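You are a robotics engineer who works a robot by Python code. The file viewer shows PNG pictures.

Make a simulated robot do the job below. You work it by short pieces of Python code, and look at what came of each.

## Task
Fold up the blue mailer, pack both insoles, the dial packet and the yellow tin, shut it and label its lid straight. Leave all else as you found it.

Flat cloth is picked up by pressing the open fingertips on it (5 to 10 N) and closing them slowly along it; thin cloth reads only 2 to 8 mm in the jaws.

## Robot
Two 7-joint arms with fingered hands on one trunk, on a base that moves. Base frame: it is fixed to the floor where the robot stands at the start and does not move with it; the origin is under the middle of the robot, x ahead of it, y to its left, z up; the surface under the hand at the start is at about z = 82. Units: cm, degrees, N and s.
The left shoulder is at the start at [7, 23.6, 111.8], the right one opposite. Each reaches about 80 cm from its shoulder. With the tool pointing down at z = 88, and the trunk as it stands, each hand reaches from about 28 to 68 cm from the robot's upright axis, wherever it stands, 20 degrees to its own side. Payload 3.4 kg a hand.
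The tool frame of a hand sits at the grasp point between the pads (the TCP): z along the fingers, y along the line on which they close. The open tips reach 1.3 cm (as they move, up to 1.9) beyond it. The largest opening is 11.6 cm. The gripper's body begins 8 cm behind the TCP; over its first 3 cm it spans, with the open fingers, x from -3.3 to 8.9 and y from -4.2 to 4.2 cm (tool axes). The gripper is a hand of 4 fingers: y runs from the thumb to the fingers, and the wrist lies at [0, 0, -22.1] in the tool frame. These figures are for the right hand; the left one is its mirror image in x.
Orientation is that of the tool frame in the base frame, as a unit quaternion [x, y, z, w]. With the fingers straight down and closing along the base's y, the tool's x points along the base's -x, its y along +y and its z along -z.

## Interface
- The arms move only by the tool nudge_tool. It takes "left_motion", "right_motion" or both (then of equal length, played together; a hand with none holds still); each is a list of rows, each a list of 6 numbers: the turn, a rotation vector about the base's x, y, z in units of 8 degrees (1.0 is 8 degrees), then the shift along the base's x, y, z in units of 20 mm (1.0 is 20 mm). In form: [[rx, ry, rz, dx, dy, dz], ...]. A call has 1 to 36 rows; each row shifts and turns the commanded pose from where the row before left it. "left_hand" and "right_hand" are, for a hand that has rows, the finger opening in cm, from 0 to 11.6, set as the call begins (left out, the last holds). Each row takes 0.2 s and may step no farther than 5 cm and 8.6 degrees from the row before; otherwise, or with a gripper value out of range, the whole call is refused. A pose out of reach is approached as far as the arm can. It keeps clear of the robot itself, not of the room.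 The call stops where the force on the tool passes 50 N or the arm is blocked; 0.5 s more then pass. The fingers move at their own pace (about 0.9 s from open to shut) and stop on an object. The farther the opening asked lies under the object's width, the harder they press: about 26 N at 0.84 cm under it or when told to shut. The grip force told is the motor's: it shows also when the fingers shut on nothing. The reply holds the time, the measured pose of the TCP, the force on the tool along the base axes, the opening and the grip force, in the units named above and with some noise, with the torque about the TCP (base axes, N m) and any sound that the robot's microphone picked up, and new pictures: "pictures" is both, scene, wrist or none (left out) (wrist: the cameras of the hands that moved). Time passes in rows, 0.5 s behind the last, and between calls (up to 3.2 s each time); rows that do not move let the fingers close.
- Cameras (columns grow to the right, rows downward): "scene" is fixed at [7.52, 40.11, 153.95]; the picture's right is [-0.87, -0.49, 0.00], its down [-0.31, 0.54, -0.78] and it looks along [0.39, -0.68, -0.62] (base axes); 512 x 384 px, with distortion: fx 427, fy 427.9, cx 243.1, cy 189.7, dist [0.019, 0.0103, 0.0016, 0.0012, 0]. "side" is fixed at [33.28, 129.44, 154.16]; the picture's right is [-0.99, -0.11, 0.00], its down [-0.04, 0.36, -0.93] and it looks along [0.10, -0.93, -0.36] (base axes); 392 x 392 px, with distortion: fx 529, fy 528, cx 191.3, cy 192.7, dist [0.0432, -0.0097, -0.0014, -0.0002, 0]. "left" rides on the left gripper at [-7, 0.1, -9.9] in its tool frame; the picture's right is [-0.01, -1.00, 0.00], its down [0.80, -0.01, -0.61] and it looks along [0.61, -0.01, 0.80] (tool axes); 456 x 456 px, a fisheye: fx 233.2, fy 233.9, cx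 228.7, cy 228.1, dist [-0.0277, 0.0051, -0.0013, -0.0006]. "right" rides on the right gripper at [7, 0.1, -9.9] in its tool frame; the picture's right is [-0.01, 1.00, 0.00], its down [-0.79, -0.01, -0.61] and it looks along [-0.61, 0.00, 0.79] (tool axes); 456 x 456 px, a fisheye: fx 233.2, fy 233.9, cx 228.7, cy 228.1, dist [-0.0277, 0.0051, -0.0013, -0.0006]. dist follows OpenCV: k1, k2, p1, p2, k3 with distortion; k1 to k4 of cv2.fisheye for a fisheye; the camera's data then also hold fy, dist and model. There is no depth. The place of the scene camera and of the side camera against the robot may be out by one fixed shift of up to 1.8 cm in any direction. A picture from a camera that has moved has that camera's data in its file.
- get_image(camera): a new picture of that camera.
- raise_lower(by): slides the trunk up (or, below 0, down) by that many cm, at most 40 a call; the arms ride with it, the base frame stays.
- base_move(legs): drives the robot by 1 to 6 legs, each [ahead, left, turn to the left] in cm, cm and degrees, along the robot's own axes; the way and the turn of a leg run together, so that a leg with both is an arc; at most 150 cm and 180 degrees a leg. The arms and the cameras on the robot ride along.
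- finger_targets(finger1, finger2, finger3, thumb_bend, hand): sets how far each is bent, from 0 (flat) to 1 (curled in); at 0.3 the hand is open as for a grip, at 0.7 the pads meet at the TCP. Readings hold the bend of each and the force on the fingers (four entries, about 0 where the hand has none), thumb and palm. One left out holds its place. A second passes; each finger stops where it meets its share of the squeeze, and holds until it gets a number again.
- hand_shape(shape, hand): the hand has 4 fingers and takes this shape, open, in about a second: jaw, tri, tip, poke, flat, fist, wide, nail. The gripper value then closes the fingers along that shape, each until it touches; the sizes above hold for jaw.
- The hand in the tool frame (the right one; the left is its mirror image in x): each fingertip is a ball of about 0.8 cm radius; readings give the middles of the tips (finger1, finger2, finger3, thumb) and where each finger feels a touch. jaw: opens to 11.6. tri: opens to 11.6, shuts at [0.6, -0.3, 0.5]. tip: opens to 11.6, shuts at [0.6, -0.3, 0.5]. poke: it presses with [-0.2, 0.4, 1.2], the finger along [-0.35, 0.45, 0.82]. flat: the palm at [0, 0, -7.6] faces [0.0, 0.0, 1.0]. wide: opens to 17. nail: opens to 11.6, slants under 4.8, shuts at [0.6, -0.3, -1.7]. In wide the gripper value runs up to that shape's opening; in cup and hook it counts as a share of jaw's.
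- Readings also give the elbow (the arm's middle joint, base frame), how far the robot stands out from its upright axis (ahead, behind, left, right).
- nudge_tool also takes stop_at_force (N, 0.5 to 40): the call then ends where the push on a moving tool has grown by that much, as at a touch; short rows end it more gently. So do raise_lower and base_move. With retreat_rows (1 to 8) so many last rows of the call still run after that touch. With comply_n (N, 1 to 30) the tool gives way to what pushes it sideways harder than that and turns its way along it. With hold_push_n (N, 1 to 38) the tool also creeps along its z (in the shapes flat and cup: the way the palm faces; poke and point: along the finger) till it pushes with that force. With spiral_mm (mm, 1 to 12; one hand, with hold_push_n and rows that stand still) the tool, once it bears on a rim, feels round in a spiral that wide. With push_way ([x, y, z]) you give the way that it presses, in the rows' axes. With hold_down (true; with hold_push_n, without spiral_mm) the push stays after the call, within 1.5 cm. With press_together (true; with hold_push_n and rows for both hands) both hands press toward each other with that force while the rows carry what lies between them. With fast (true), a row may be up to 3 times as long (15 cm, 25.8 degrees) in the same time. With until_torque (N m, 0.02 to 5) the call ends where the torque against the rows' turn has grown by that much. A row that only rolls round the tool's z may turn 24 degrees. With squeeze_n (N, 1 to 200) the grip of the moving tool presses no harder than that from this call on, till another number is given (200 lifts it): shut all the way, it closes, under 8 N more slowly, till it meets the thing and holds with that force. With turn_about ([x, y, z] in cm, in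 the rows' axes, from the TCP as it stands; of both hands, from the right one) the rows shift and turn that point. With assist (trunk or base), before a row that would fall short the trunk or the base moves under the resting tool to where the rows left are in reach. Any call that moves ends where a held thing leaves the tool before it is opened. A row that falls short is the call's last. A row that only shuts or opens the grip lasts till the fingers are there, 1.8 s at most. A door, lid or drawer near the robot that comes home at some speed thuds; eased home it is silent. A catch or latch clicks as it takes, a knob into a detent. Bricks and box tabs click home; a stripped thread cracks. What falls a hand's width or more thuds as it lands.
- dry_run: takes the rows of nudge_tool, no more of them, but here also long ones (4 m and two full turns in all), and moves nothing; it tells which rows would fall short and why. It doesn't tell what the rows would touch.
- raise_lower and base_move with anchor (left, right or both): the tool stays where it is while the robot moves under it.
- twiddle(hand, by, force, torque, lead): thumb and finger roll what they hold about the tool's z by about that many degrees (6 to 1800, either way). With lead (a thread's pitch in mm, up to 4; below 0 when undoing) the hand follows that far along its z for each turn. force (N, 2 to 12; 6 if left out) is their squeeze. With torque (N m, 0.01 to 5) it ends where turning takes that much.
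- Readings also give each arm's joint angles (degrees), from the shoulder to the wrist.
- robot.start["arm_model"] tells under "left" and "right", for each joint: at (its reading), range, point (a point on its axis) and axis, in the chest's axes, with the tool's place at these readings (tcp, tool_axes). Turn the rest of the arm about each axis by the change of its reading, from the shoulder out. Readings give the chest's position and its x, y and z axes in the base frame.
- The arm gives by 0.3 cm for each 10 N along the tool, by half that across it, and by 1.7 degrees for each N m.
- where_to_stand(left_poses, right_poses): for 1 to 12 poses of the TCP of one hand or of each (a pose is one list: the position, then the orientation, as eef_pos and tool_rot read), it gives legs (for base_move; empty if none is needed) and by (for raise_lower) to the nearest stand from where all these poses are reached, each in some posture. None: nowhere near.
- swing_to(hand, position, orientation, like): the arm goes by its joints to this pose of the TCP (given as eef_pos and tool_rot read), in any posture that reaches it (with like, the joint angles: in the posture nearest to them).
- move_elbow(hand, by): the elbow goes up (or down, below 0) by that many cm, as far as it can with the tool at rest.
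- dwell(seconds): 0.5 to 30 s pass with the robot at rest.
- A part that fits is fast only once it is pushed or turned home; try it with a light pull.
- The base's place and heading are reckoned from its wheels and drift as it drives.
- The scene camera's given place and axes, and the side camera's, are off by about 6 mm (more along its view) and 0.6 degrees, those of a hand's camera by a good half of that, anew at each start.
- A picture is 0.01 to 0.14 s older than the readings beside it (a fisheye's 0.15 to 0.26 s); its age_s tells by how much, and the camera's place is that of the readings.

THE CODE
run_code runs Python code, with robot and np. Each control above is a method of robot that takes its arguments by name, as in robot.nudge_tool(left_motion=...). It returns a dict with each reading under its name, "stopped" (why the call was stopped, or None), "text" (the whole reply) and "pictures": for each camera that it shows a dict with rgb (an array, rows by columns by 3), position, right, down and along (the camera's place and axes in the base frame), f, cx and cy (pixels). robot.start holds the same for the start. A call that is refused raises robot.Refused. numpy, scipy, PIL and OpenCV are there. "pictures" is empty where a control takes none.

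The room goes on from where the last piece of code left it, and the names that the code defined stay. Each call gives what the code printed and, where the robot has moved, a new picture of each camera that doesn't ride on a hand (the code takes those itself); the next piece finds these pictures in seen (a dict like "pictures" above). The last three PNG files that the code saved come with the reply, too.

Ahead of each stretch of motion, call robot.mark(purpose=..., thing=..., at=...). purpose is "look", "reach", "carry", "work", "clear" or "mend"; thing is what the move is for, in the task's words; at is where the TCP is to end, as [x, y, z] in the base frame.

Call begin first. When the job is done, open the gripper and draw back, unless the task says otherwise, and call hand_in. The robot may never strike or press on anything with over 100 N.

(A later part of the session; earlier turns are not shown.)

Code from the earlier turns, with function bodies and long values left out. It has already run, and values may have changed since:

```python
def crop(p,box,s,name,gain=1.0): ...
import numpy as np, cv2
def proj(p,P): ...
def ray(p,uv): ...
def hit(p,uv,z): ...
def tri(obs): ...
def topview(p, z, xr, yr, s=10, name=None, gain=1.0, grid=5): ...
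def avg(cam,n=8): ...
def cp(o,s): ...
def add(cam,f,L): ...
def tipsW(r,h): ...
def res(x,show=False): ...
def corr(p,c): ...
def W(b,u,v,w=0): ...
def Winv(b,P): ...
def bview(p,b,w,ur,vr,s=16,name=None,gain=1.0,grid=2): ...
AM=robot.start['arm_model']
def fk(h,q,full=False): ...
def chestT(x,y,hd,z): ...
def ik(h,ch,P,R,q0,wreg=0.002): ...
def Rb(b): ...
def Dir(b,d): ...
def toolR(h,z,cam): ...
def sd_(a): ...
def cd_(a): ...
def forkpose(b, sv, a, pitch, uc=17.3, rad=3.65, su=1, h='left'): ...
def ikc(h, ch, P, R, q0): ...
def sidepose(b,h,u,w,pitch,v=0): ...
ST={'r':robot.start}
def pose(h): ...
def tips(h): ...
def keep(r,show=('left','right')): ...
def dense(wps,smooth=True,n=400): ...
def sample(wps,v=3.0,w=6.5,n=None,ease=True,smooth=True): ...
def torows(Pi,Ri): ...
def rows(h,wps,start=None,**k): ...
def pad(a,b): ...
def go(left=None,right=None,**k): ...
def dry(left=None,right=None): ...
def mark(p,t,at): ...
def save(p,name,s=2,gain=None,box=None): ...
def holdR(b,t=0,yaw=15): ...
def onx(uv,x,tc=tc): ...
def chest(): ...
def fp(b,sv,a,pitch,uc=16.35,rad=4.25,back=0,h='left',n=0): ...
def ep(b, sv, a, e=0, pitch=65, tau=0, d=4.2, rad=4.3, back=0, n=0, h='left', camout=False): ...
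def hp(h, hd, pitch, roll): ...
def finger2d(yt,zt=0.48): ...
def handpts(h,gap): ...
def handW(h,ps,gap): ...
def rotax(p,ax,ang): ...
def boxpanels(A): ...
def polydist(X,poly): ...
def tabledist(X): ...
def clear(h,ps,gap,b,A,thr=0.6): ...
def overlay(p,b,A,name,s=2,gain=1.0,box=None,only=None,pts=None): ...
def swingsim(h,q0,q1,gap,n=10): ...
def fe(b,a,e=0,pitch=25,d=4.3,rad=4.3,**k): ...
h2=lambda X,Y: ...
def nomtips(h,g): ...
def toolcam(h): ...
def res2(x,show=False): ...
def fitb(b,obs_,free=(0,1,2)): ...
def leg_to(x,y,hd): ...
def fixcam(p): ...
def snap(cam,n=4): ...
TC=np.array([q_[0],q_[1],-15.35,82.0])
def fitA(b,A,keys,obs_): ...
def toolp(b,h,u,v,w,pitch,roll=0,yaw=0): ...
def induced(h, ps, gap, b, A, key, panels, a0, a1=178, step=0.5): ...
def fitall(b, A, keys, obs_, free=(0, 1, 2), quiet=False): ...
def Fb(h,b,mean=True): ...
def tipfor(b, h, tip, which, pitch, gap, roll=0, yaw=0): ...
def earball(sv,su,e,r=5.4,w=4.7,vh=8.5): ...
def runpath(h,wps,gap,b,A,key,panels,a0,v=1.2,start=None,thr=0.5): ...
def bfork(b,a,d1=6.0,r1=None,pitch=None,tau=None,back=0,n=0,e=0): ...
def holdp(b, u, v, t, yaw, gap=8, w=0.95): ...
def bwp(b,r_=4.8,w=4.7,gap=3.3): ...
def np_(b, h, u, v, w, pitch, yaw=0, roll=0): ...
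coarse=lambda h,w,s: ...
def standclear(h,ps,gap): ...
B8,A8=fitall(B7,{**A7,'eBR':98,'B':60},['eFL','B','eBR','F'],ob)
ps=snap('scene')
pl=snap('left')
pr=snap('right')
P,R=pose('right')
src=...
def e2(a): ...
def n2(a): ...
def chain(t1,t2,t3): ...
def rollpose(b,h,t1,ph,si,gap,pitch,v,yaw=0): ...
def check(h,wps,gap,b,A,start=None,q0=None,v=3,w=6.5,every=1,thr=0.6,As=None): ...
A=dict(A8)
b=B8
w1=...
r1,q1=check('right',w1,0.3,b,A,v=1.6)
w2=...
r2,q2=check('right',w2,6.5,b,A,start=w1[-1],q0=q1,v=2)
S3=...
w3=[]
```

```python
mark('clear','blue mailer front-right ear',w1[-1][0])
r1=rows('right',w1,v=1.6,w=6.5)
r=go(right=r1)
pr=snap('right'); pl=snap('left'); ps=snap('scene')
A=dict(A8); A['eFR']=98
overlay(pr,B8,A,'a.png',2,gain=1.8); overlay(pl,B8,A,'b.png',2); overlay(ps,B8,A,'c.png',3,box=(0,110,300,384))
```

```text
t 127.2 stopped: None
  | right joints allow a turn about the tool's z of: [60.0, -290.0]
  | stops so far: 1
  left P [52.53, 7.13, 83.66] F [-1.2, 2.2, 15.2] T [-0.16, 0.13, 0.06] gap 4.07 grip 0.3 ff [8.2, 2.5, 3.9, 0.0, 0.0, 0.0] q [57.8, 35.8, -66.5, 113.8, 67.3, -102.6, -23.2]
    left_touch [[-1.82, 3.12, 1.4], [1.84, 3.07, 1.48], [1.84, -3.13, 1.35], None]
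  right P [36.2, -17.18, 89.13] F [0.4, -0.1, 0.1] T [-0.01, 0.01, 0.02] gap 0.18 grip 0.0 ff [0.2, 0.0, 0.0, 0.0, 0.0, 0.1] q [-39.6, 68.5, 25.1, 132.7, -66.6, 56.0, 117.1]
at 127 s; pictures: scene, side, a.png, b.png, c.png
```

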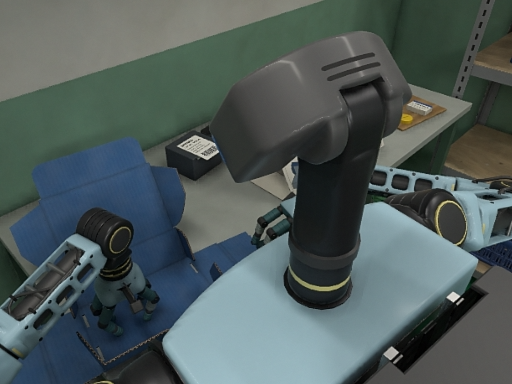

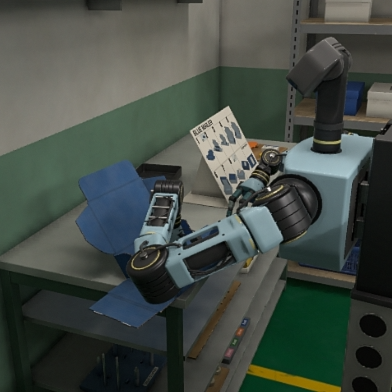

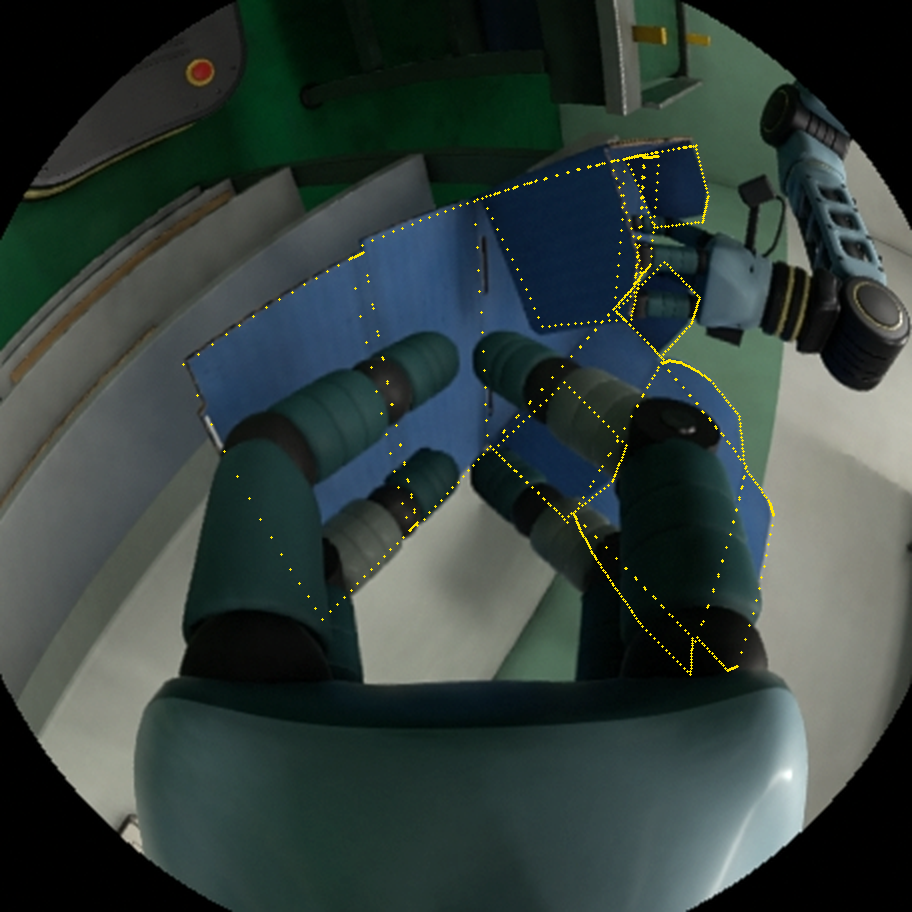

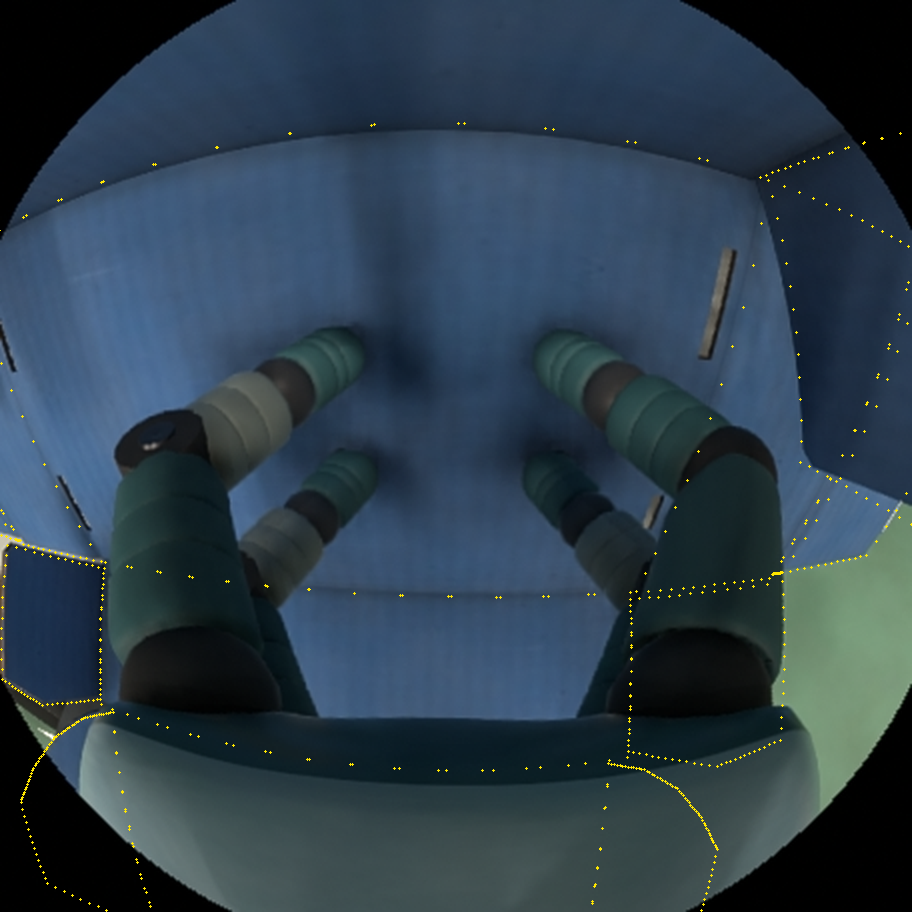

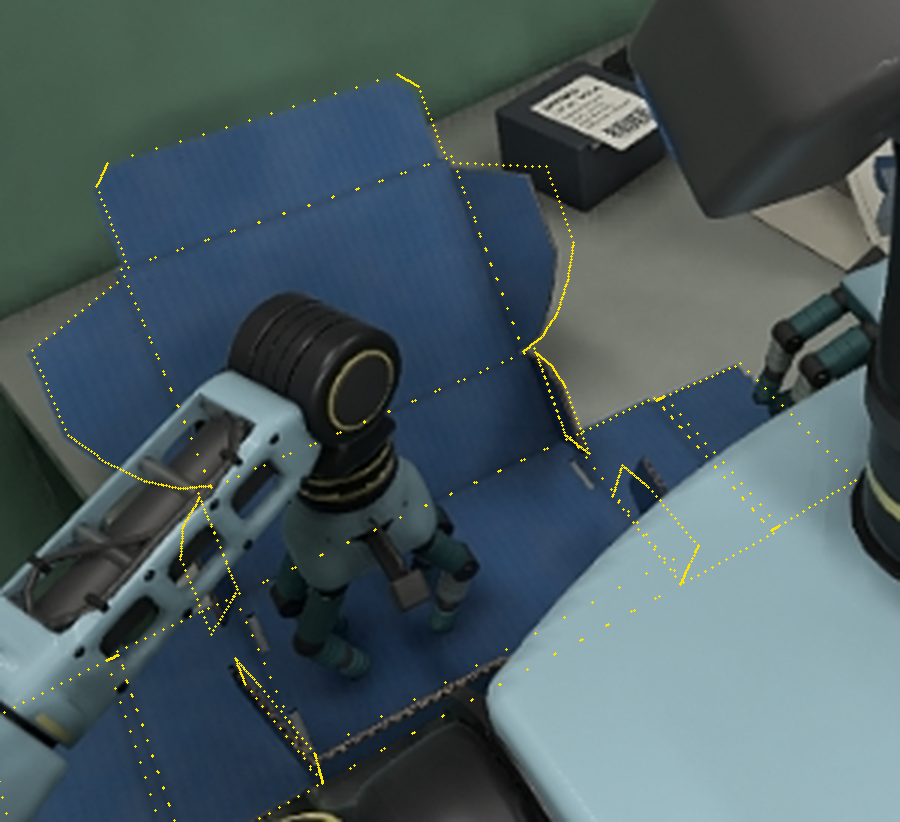

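```python
save(pr,'a.png',5,gain=2.2,box=(220,50,400,230)); save(ps,'b.png',6,gain=1.3,box=(130,140,270,300))
```

```text
at 127 s; pictures: a.png, b.png
```

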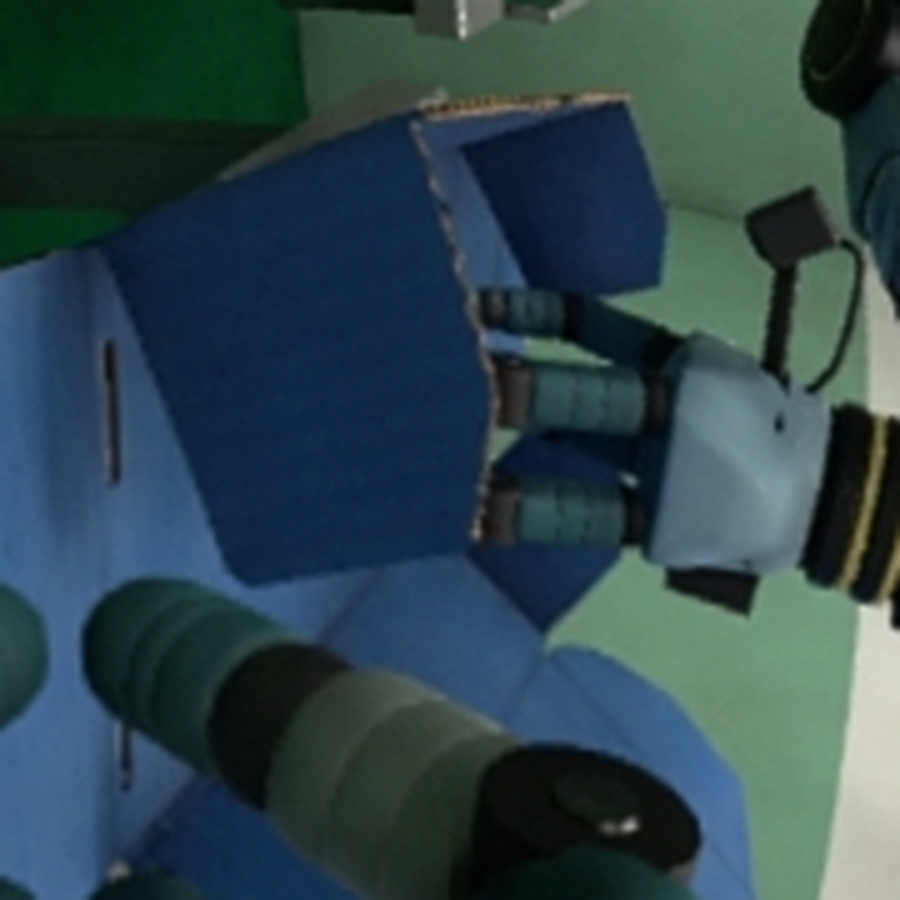

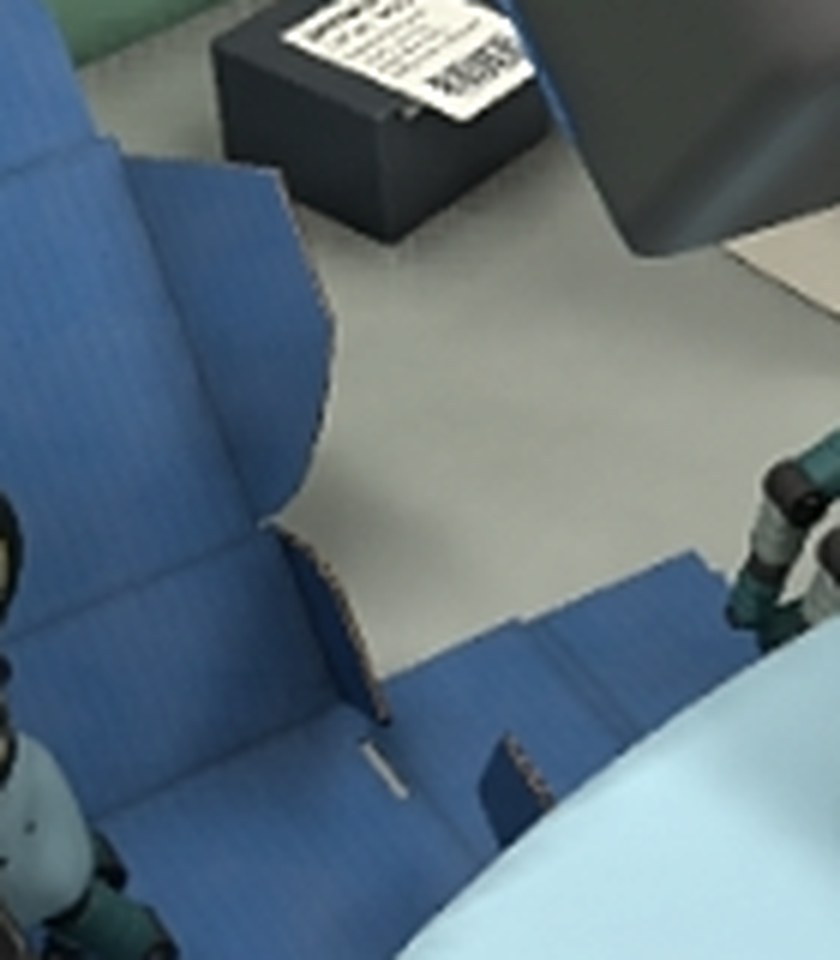

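```python
ca=cp((220,50),5); cb=cp((130,140),6)
obs=[(pr,'eFR',(-19.9,-8.4),ca(245,587)),(pr,'eFR',(-19.9,-13.45),ca(476,545)),(pr,'eFR',(-17.35,-14.73),ca(497,385)),(pr,'eFR',(-12.35,-15.05),ca(417,112)),(pr,'F',(12.35,-15.2),ca(628,97)),
(ps,'eFR',(-19.9,-13.45),cb(510,733)),(ps,'eBR',(-19.9,13.45),cb(335,575)),(ps,'eBR',(-19.9,8.4),cb(387,723)),(ps,'wR',(-17.95,27.85),cb(278,170)),(ps,'wR',(-17.95,22.05),cb(335,322))]
_,A9=fitall(B8,A,['F','eFR','wR'],[o for o in obs if o[1]!='eBR'],free=())
for k in ('eFR','eBR'):
    print(k,boxpanels(A9)[k].round(2))
overlay(ps,B8,A9,'b.png',6,gain=1.3,box=(130,140,270,300))
```

```text
fit [ 51.07   2.39 -25.87  82.13] {'F': 63.4, 'eFR': 85.9, 'wR': 60.2}
 res [2.0, 1.3, 1.6, 0.9, 1.5, 2.4, -1.1, 0.4, 1.4, -0.4, 1.2, 0.3, 0.1, -0.3, -0.1, 0.2]
eFR [[-12.35  -8.13   0.27]
 [-12.88  -1.44   3.73]
 [-12.88  -3.7    8.24]
 [-12.7   -6.55   8.25]
 [-12.35 -11.15   6.31]]
eBR [[-12.35   8.17   0.25]
 [-11.29   1.99   4.46]
 [-11.29   4.77   8.67]
 [-11.65   7.58   8.34]
 [-12.35  11.89   5.88]]
at 127 s; pictures: b.png
```

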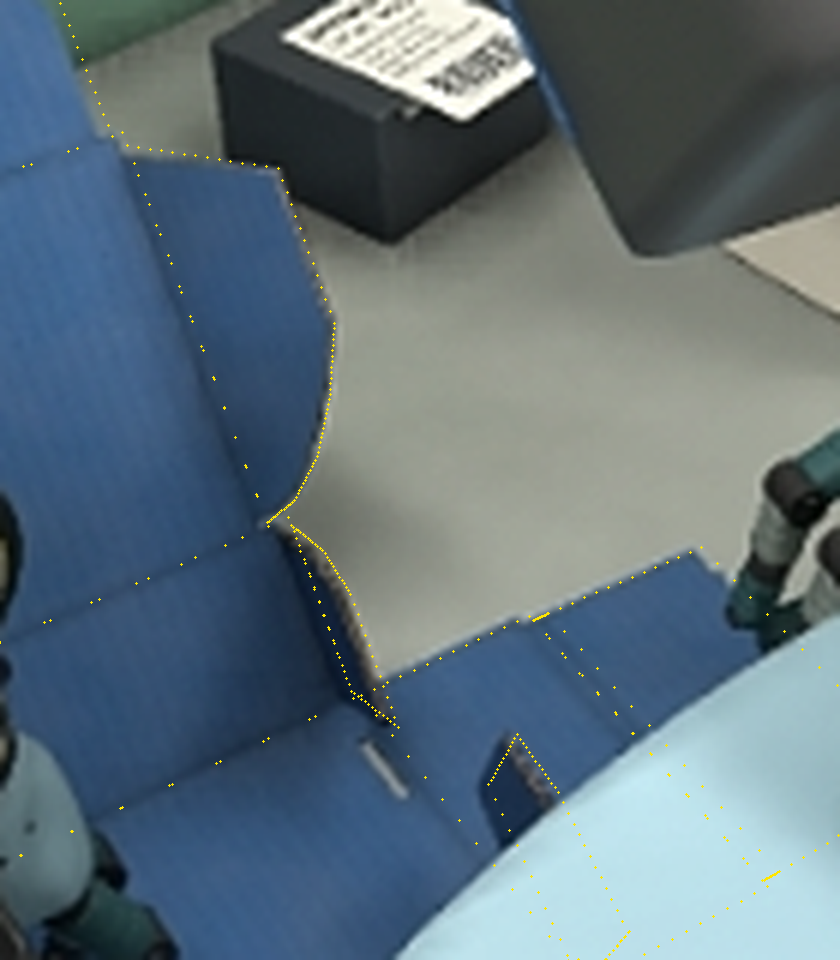

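```python
A9['eFR']=87; b=B8
overlay(pr,B8,{},'a.png',2,gain=1.8,only=['iR'],pts=[W(TC,t,0,0.05) for t in np.arange(-70,0,3.)])
w2=[np_(b,'right',-29,-6.3,5.8,22,11),np_(b,'right',-31.3,-6.4,1.5,10,14),np_(b,'right',-31,-6.4,-3.5,2,14),np_(b,'right',-29.3,-6.4,-5.9,0,14),np_(b,'right',-26.0,-6.35,-5.8,0,14)]
S3=[(12,6,5.2,0,-6.35,13),(28,14,5.0,5,-6.75,3),(45,22,4.7,13,-6.3,-4),(60,28,4.5,21,-4.2,-2),(73,32,4.35,28,-2.2,0),(81,35,4.25,32,-1.4,0)]
w3=[]
for t1,ph,si,pi_,v,yw in S3:
    ps_,up,lo,g,ro=rollpose(b,'right',t1,ph,si,6.5,pi_,v,yw); w3.append(ps_)
    print(t1,ph,'up',up.round(2),'lo',lo.round(2),'gap to outer %.2f at r %.1f'%(g,ro),clear('right',ps_,6.5,b,{**A9,'oR':t1,'sR':ph,'iR':ph}))
r2,q2=check('right',w2,6.5,b,A9,v=2.2,every=2)
r3,q3=check('right',w3,6.5,b,{**A9,'oR':-90},start=w2[-1],q0=q2,v=1.5)
dry(right=r2+r3)
```

```text
12 6 up [13.07  3.06] lo [13.07 -5.04] gap to outer 6.75 at r 11.7 ['iR:tip 0.11']
28 14 up [10.64  7.61] lo [11.35 -0.46] gap to outer 4.83 at r 9.8 ['iR:tip 0.08']
45 22 up [ 6.52 10.6 ] lo [8.35 2.7 ] gap to outer 3.09 at r 7.8 ['iR:tip -0.13']
60 28 up [ 2.59 11.59] lo [5.49 4.03] gap to outer 1.84 at r 6.2 ['iR:tip -0.06']
73 32 up [-0.57 11.43] lo [3.23 4.27] gap to outer 0.94 at r 5.0 ['iR:tip -0.00']
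81 35 up [-2.42 10.84] lo [1.87 3.97] gap to outer 0.33 at r 4.2 ['oR:tip 0.33', 'iR:tip -0.00']
[-24.1  -4.8   7. ] [] oth 20.0 q [-39.  69.  24. 132. -66.  56. 117.] e 0.0 0.0 elb [-57. -33.  21.]
[-27.   -5.8   6.7] [] oth 23.2 q [-41.  55.  29. 129. -65.  65. 109.] e 0.0 0.0 elb [-55. -38.  17.]
[-30.4  -6.5   5.1] [] oth 27.0 q [-41.  42.  30. 120. -59.  74.  96.] e 0.0 0.0 elb [-52. -41.  14.]
[-31.8  -6.5   1.3] [] oth 28.6 q [-37.  36.  24. 108. -55.  78.  84.] e 0.0 0.0 elb [-49. -41.  11.]
[-31.5  -6.5  -2.8] [] oth 29.1 q [-30.  32.  18.  95. -54.  83.  75.] e 0.0 0.0 elb [-47. -40.   9.]
[-29.5  -6.5  -5.9] [] oth 27.9 q [-26.  29.  12.  88. -55.  85.  69.] e 0.0 0.0 elb [-45. -39.   7.]
[-26.5  -6.5  -5.8] ['iR:dist 0.23'] oth 25.0 q [-27.  26.  10.  92. -57.  81.  70.] e 0.0 0.0 elb [-44. -39.   7.]
[-26.5  -6.5  -5.8] [] oth 25.0 q [-27.  26.  10.  92. -57.  81.  70.] e 0.0 0.0 elb [-44. -39.   7.]
[-26.5  -6.5  -5.1] [] oth 24.8 q [-27.  27.  11.  94. -57.  81.  71.] e 0.0 0.0 elb [-45. -40.   7.]
[-26.4  -6.5  -3.7] [] oth 24.5 q [-28.  27.  12.  97. -56.  80.  73.] e 0.0 0.0 elb [-45. -40.   7.]
[-26.3  -6.5  -2.2] [] oth 24.2 q [-29.  28.  13. 100. -56.  79.  75.] e 0.0 0.0 elb [-45. -40.   8.]
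[-26.2  -6.5  -0.8] [] oth 23.9 q [-30.  29.  14. 103. -55.  79.  78.] e 0.0 0.0 elb [-46. -40.   8.]
[-25.8  -6.5   0.6] [] oth 23.5 q [-30.  31.  14. 106. -56.  79.  81.] e 0.0 0.0 elb [-47. -40.   8.]
[-25.2  -6.6   1.8] [] oth 22.8 q [-29.  33.  13. 108. -56.  79.  84.] e 0.0 0.0 elb [-47. -39.   9.]
[-24.5  -6.7   3.1] [] oth 22.0 q [-28.  35.  13. 111. -57.  79.  87.] e 0.0 0.0 elb [-48. -39.   9.]
[-23.7  -6.8   4.2] [] oth 21.1 q [-26.  37.  12. 113. -58.  79.  90.] e 0.0 0.0 elb [-49. -38.   9.]
[-22.7  -6.7   5.2] [] oth 20.0 q [-25.  40.  11. 116. -59.  78.  94.] e 0.0 0.0 elb [-49. -37.  10.]
[-21.6  -6.5   6.1] [] oth 18.9 q [-22.  42.   9. 118. -61.  77.  97.] e 0.0 0.0 elb [-50. -35.  10.]
[-20.4  -6.2   6.8] [] oth 17.7 q [-18.  43.   6. 119. -62.  76. 101.] e 0.0 0.0 elb [-50. -34.  10.]
[-19.2  -5.6   7.4] [] oth 16.5 q [-15.  45.   4. 121. -66.  74. 106.] e 0.0 0.0 elb [-51. -33.  10.]
[-18.1  -4.8   7.8] [] oth 15.4 q [-12.  46.   1. 123. -69.  72. 110.] e 0.0 0.0 elb [-51. -32.  11.]
[-16.9  -4.    8. ] [] oth 14.2 q [ -8.  46.  -3. 124. -73.  70. 115.] e 0.0 0.0 elb [-51. -30.  11.]
[-15.8  -3.2   8. ] [] oth 13.1 q [ -3.  46.  -7. 124. -77.  69. 120.] e 0.0 0.0 elb [-51. -29.  11.]
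[-14.6  -2.3   8.1] [] oth 11.9 q [  2.  46. -11. 125. -82.  69. 125.] e 0.0 0.0 elb [-50. -27.  11.]
[-13.4  -1.7   7.9] [] oth 10.5 q [  7.  45. -15. 124. -86.  70. 130.] e 0.0 0.0 elb [-50. -25.  10.]
[-12.8  -1.4   7.7] [] oth 9.7 q [ 10.  44. -18. 124. -89.  70. 132.] e 0.0 0.0 elb [-49. -25.  10.]
dry [30] every row is in reach
right fingertips at the last pose, as now bent (base frame): [[43.0, -6.6, 90.4], [46.4, -8.3, 90.3], [46.0, -9.2, 88.8], [42.6, -7.5, 88.8]]
at 127 s; pictures: scene, side, a.png
```

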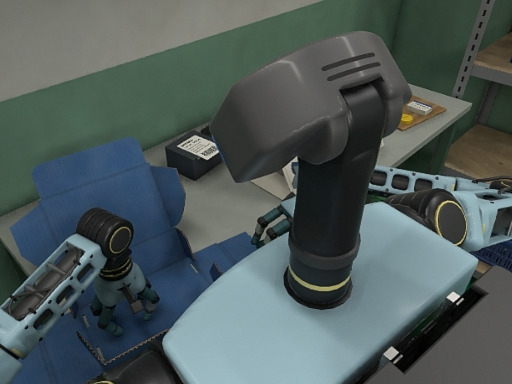

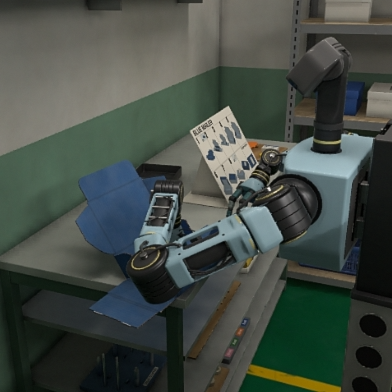

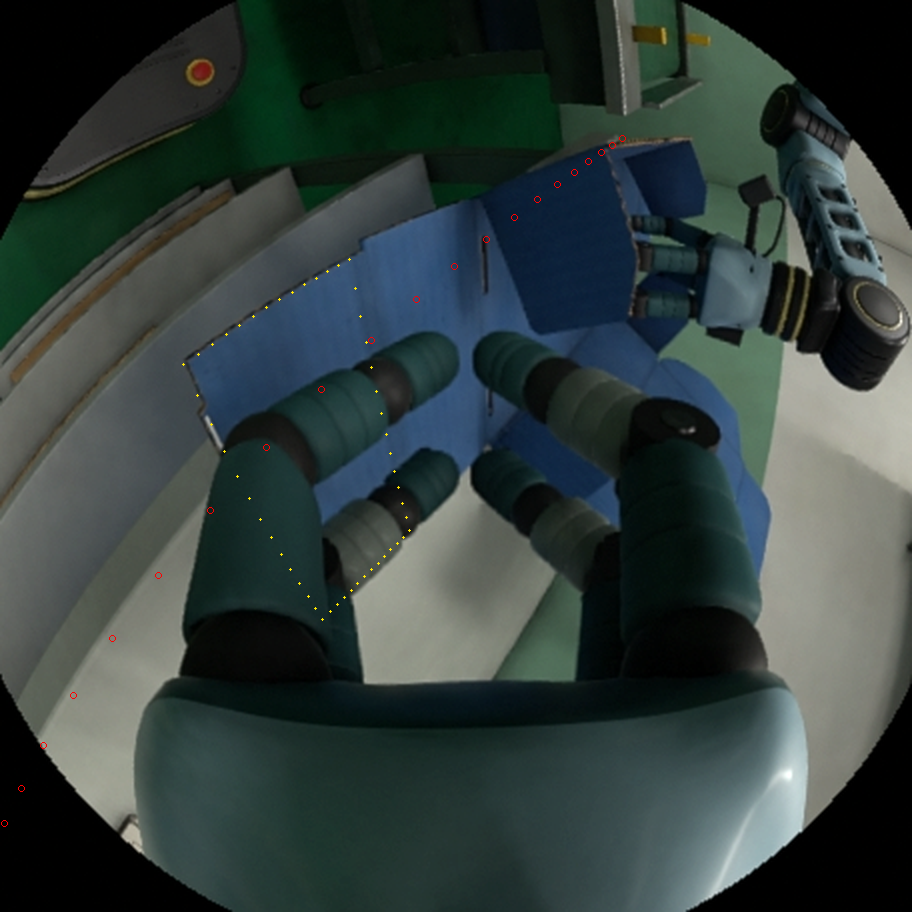

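```python
I=bview(pr,B8,-0.08,(-42,-10),(-12,4),s=28,name='a.png',gain=1.8,grid=1)
I=bview(pr,B8,-0.08,(-5,20),(-14,0),s=28,name='b.png',gain=2.2,grid=1)
```

```text
at 127 s; pictures: a.png, b.png
```

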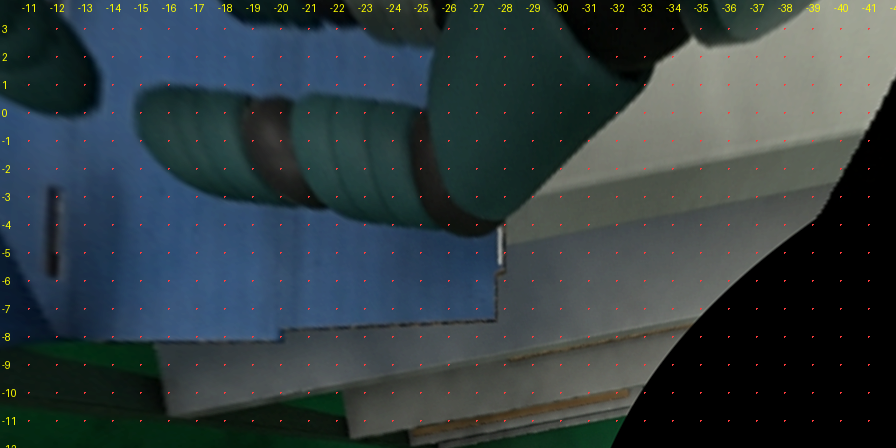

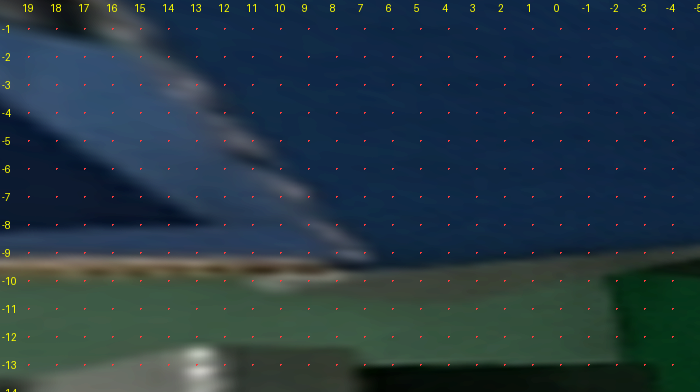

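```python
TC=np.array([47.1,18.6,-15.35,82.0])
w2=[np_(b,'right',-29,-6.6,5.8,22,11),np_(b,'right',-31.3,-6.7,1.5,10,14),np_(b,'right',-31,-6.7,-3.5,2,14),np_(b,'right',-29.3,-6.75,-5.9,0,14),np_(b,'right',-26.3,-6.75,-5.8,0,14)]
S3=[(12,6,5.3,0,-6.8,13),(28,14,5.1,5,-7.15,3),(45,22,4.8,13,-6.6,-4),(60,28,4.5,21,-4.4,-2),(73,32,4.35,28,-2.3,0),(81,35,4.25,32,-1.4,0)]
w3=[rollpose(b,'right',t1,ph,si,6.5,pi_,v,yw)[0] for t1,ph,si,pi_,v,yw in S3]
r2=rows('right',w2,v=2.2); r3=rows('right',w3,start=w2[-1],v=1.4)
for P_,R_ in zip(*sample([pose('right')]+w2+w3,v=1.5)):
    X,rr,N=handW('right',(P_,R_.as_matrix()),6.5); print(round(float((tabledist(X)-rr).min()),1),end=' ')
print(len(r2),len(r3))
mark('work','blue mailer right side wall',w3[-1][0])
r=go(right=r2+r3,right_hand=6.5)
pr=snap('right'); pl=snap('left'); ps=snap('scene')
A={**A9,'oR':81,'sR':35,'iR':35}
overlay(pr,B8,A,'a.png',2,gain=1.8); overlay(pl,B8,A,'b.png',2); overlay(ps,B8,A,'c.png',3,box=(0,110,300,384))
```

```text
2.7 2.6 2.6 2.6 2.5 2.2 1.9 2.0 1.9 1.9 1.8 1.7 1.5 1.4 1.2 1.0 0.8 0.8 0.8 0.7 0.7 0.7 0.7 0.6 0.9 1.0 1.5 2.2 2.8 3.3 3.4 3.5 3.4 3.2 12 19
t 134.0 stopped: None
  | right joints allow a turn about the tool's z of: [40.0, -300.0]
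  | stops so far: 1
  left P [52.51, 7.11, 83.68] F [2.0, 1.0, 13.9] T [-0.21, 0.11, 0.01] gap 3.99 grip 0.0 ff [5.4, 6.0, 0.1, 0.0, 3.1, 0.0] q [57.8, 35.7, -66.5, 114.0, 67.3, -102.8, -23.0]
    left_touch [[-1.9, 2.98, 1.42], [1.77, 3.03, 1.36], None, [-1.74, -3.14, 1.42]]
  right P [44.34, -8.32, 89.84] F [-1.8, -1.6, 1.5] T [0.11, -0.03, 0.01] gap 6.56 grip 0.1 ff [0.8, 1.7, 0.0, 0.0, 0.0, 0.1] q [13.0, 51.3, -23.3, 125.0, -84.3, 62.9, 132.0]
    right_touch [[1.97, 4.54, 1.3], [-1.86, 4.45, 1.28], None, None]
at 134 s; pictures: scene, side, a.png, b.png, c.png
```

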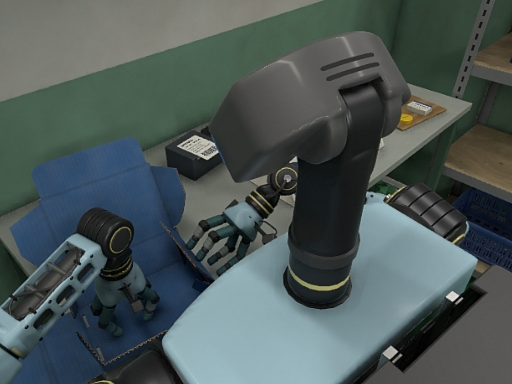

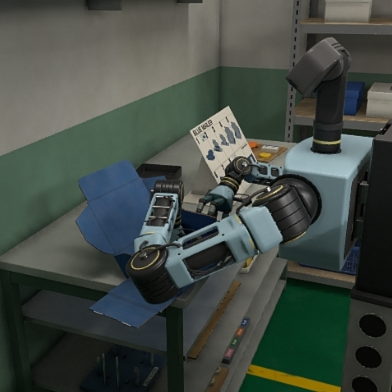

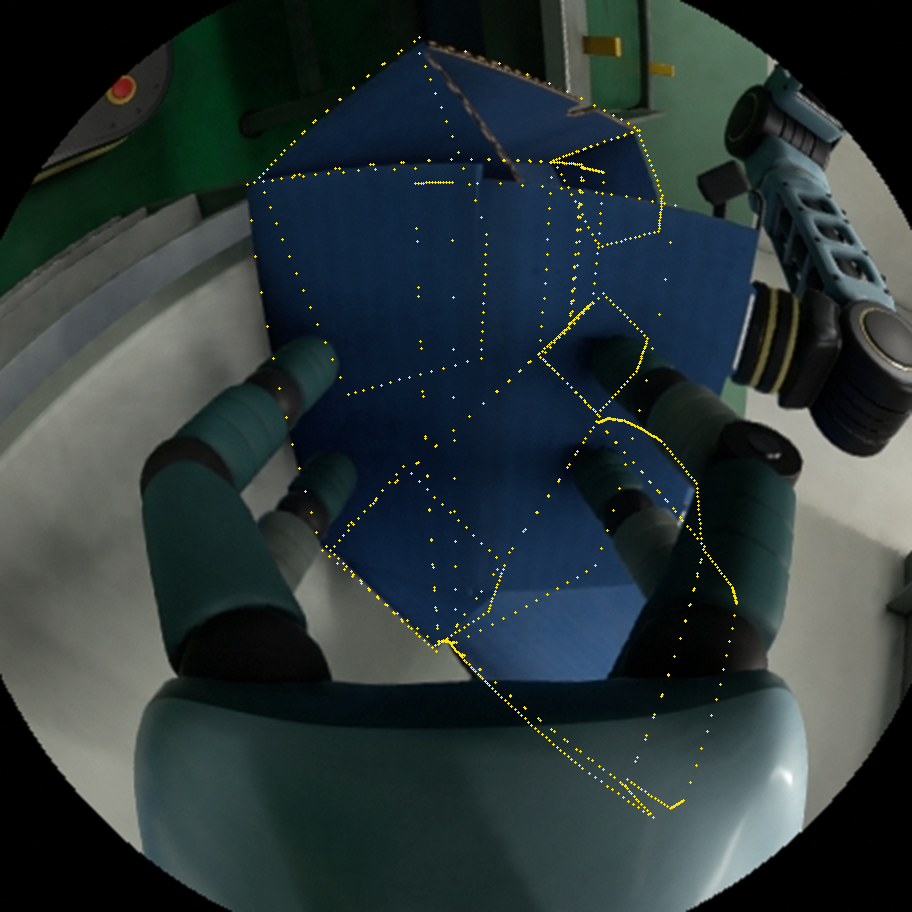

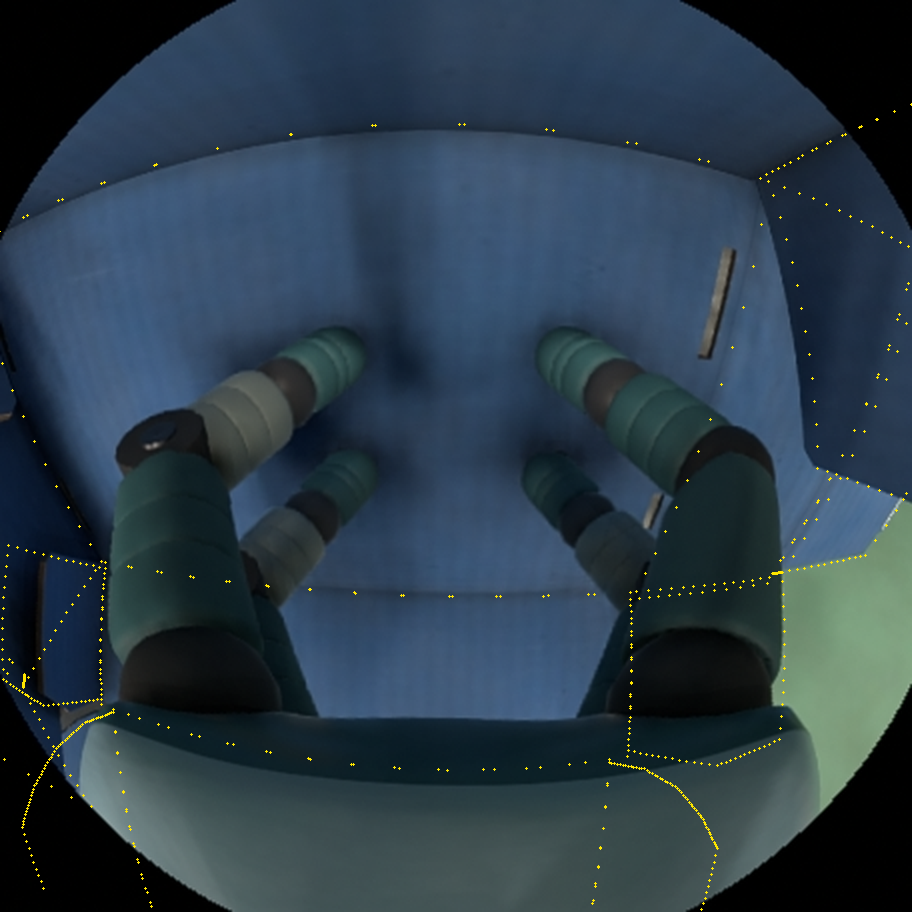

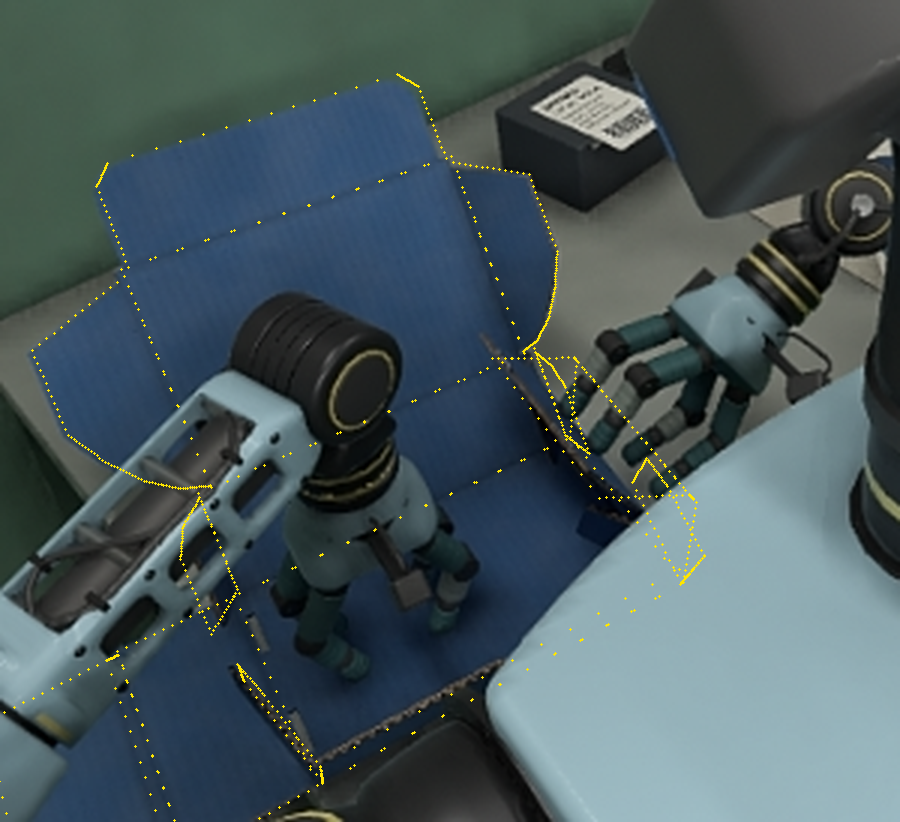

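```python
save(pr,'a.png',3,gain=2.5,box=(100,0,410,340)); save(ps,'b.png',7,gain=1.8,box=(140,200,260,320)); save(pl,'c.png',5,gain=2.2,box=(0,170,100,400))
```

```text
at 134 s; pictures: a.png, b.png, c.png
```

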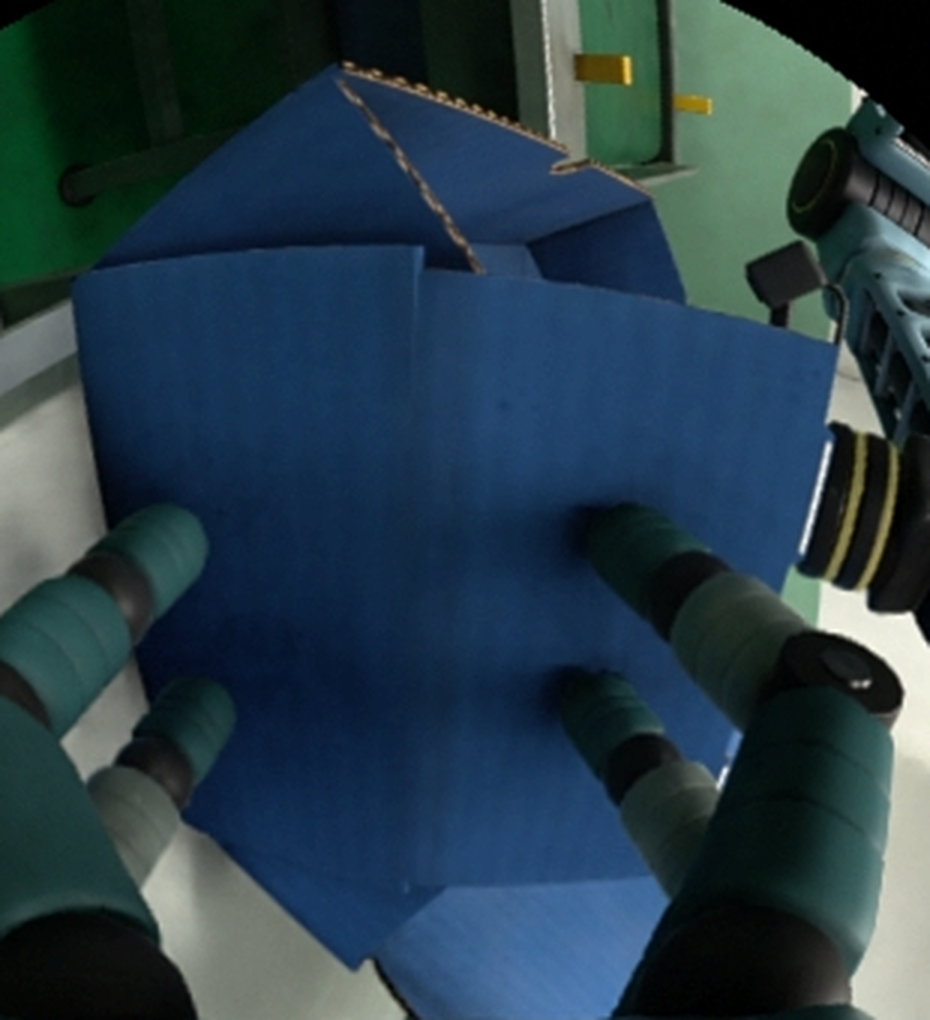

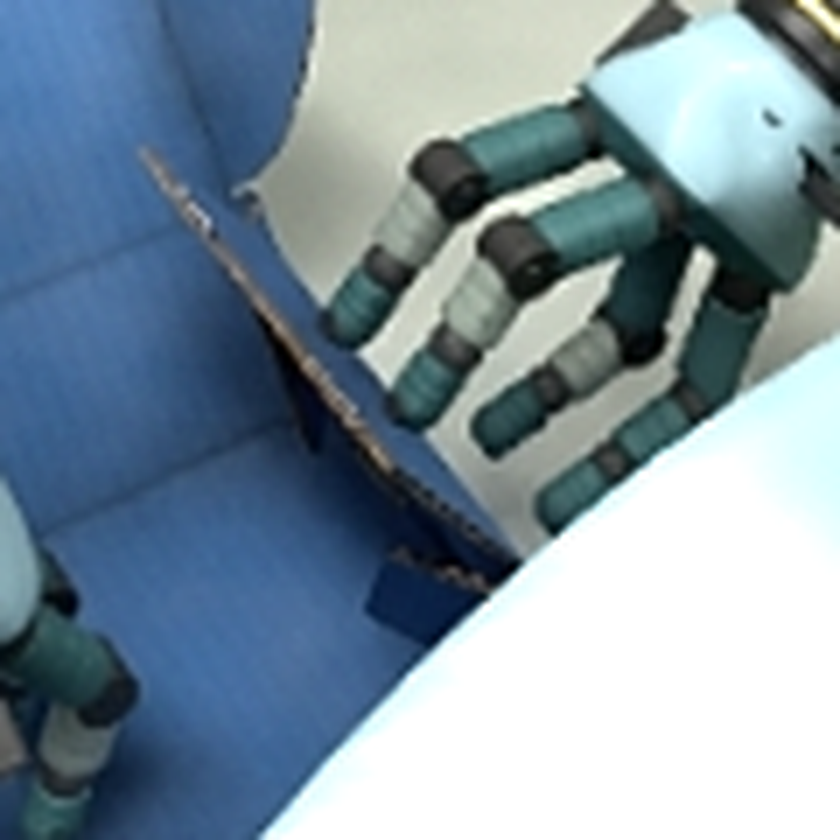

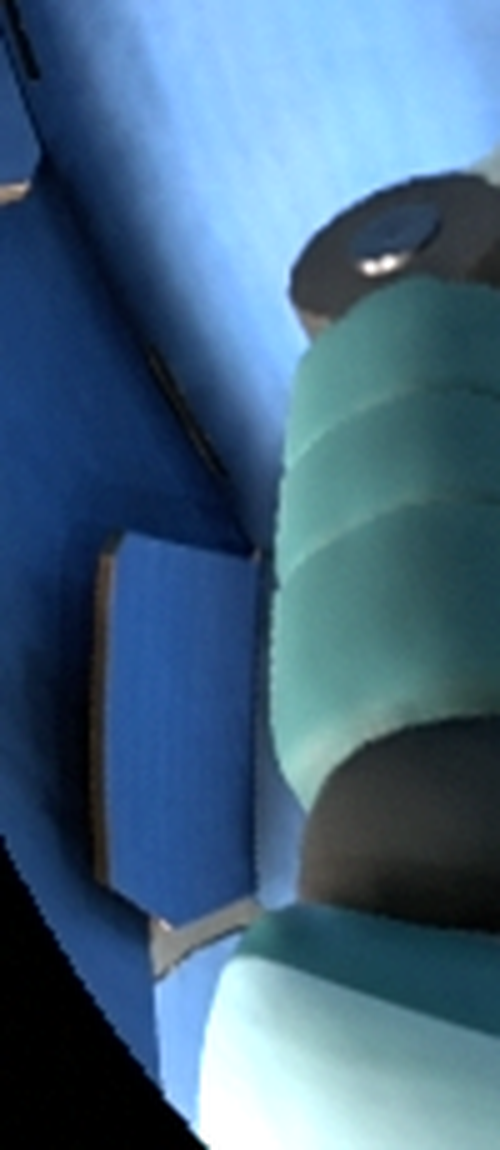

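```python
ca=cp((100,0),3); cb=cp((140,200),7); cc=cp((0,170),5)
obs=[(pr,'oR',(-20.1,-8),ca(422,246)),(pr,'iR',(-27.85,-7.4),ca(838,346)),(pr,'oR',(-12.65,-8),ca(74,280)),(pr,'oR',(-20.1,8),ca(408,892)),
(ps,'iR',(-27.85,7.4),cb(143,149)),(ps,'iR',(-27.85,-7.4),cb(388,470)),
(ps,'eFR',(-19.9,-13.45),cb(398,550)),(ps,'eFR',(-19.9,-8.4),cb(365,608)),(pl,'eFR',(-19.9,-8.4),cc(35,180)),
(pl,'eBR',(-19.9,8.4),cc(115,535)),(pl,'eBR',(-19.9,13.45),cc(103,880)),(pl,'eBR',(-17.35,14.73),cc(165,925)),(ps,'eBR',(-19.9,8.4),cb(315,452)),(pr,'eFR',(-12.35,-15.05),ca(340,80)),(pr,'F',(12.35,-15.2),ca(652,195))]
A={**A9,'oR':100,'sR':15,'iR':15,'eFR':115,'eBR':120}
_,A10=fitall(B8,A,['oR','sR','iR','eFR','eBR','F','B'],obs,free=())
print(Winv(B8,tips('right')).round(2))
Pn=boxpanels(A10)
for k in ('oR','iR','eFR','eBR'): print(k,Pn[k].round(2).tolist())
c2,c3,a=chain(A10['oR'],A10['sR'],A10['iR']); t=Winv(B8,tips('right'))[0]; x=np.array([-t[0]-12.65,t[2]]); print('si',(x-c3)@e2(a),(x-c3)@n2(a))
overlay(pr,B8,A10,'a.png',2,gain=2.2,only=['oR','sR','iR','eFR','F'])
```

```text
fit [ 51.07   2.39 -25.87  82.13] {'oR': 102.8, 'sR': 18.4, 'iR': -0.0, 'eFR': 124.8, 'eBR': 113.7, 'F': 66.1, 'B': 57.2}
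 res [1.0, 0.6, -0.1, -1.8, -1.2, -1.2, 0.5, 0.3, 0.6, -0.2, 1.7, 0.4, 0.1, 0.0, 1.5, 0.4, 3.8, 0.8, 0.2, -0.5, -0.1, 0.3, 0.2, 1.4, 2.3, 0.7, -3.3, -1.0, 3.4, 2.2]
[[ -9.94  -3.26  10.89]
 [ -9.97   0.52  10.95]
 [-14.32   0.53   4.  ]
 [-14.27  -3.26   3.92]]
oR [[-12.65, 8.0, 0.0], [-11.0, 8.0, 7.26], [-11.0, -8.0, 7.26], [-12.65, -8.0, 0.0]]
iR [[-10.63, 7.7, 7.86], [-6.98, 7.4, 13.89], [-6.98, -7.4, 13.89], [-10.63, -7.7, 7.86]]
eFR [[-12.35, -8.12, 0.27], [-8.04, -2.5, 2.88], [-8.04, -4.54, 7.49], [-9.49, -6.98, 7.82], [-12.35, -10.86, 6.45]]
eBR [[-12.35, 8.16, 0.25], [-9.32, 2.4, 4.08], [-9.32, 5.14, 8.33], [-10.34, 7.79, 8.14], [-12.35, 11.82, 5.93]]
si 2.954735178552926 0.9735735781097465
at 134 s; pictures: a.png
```

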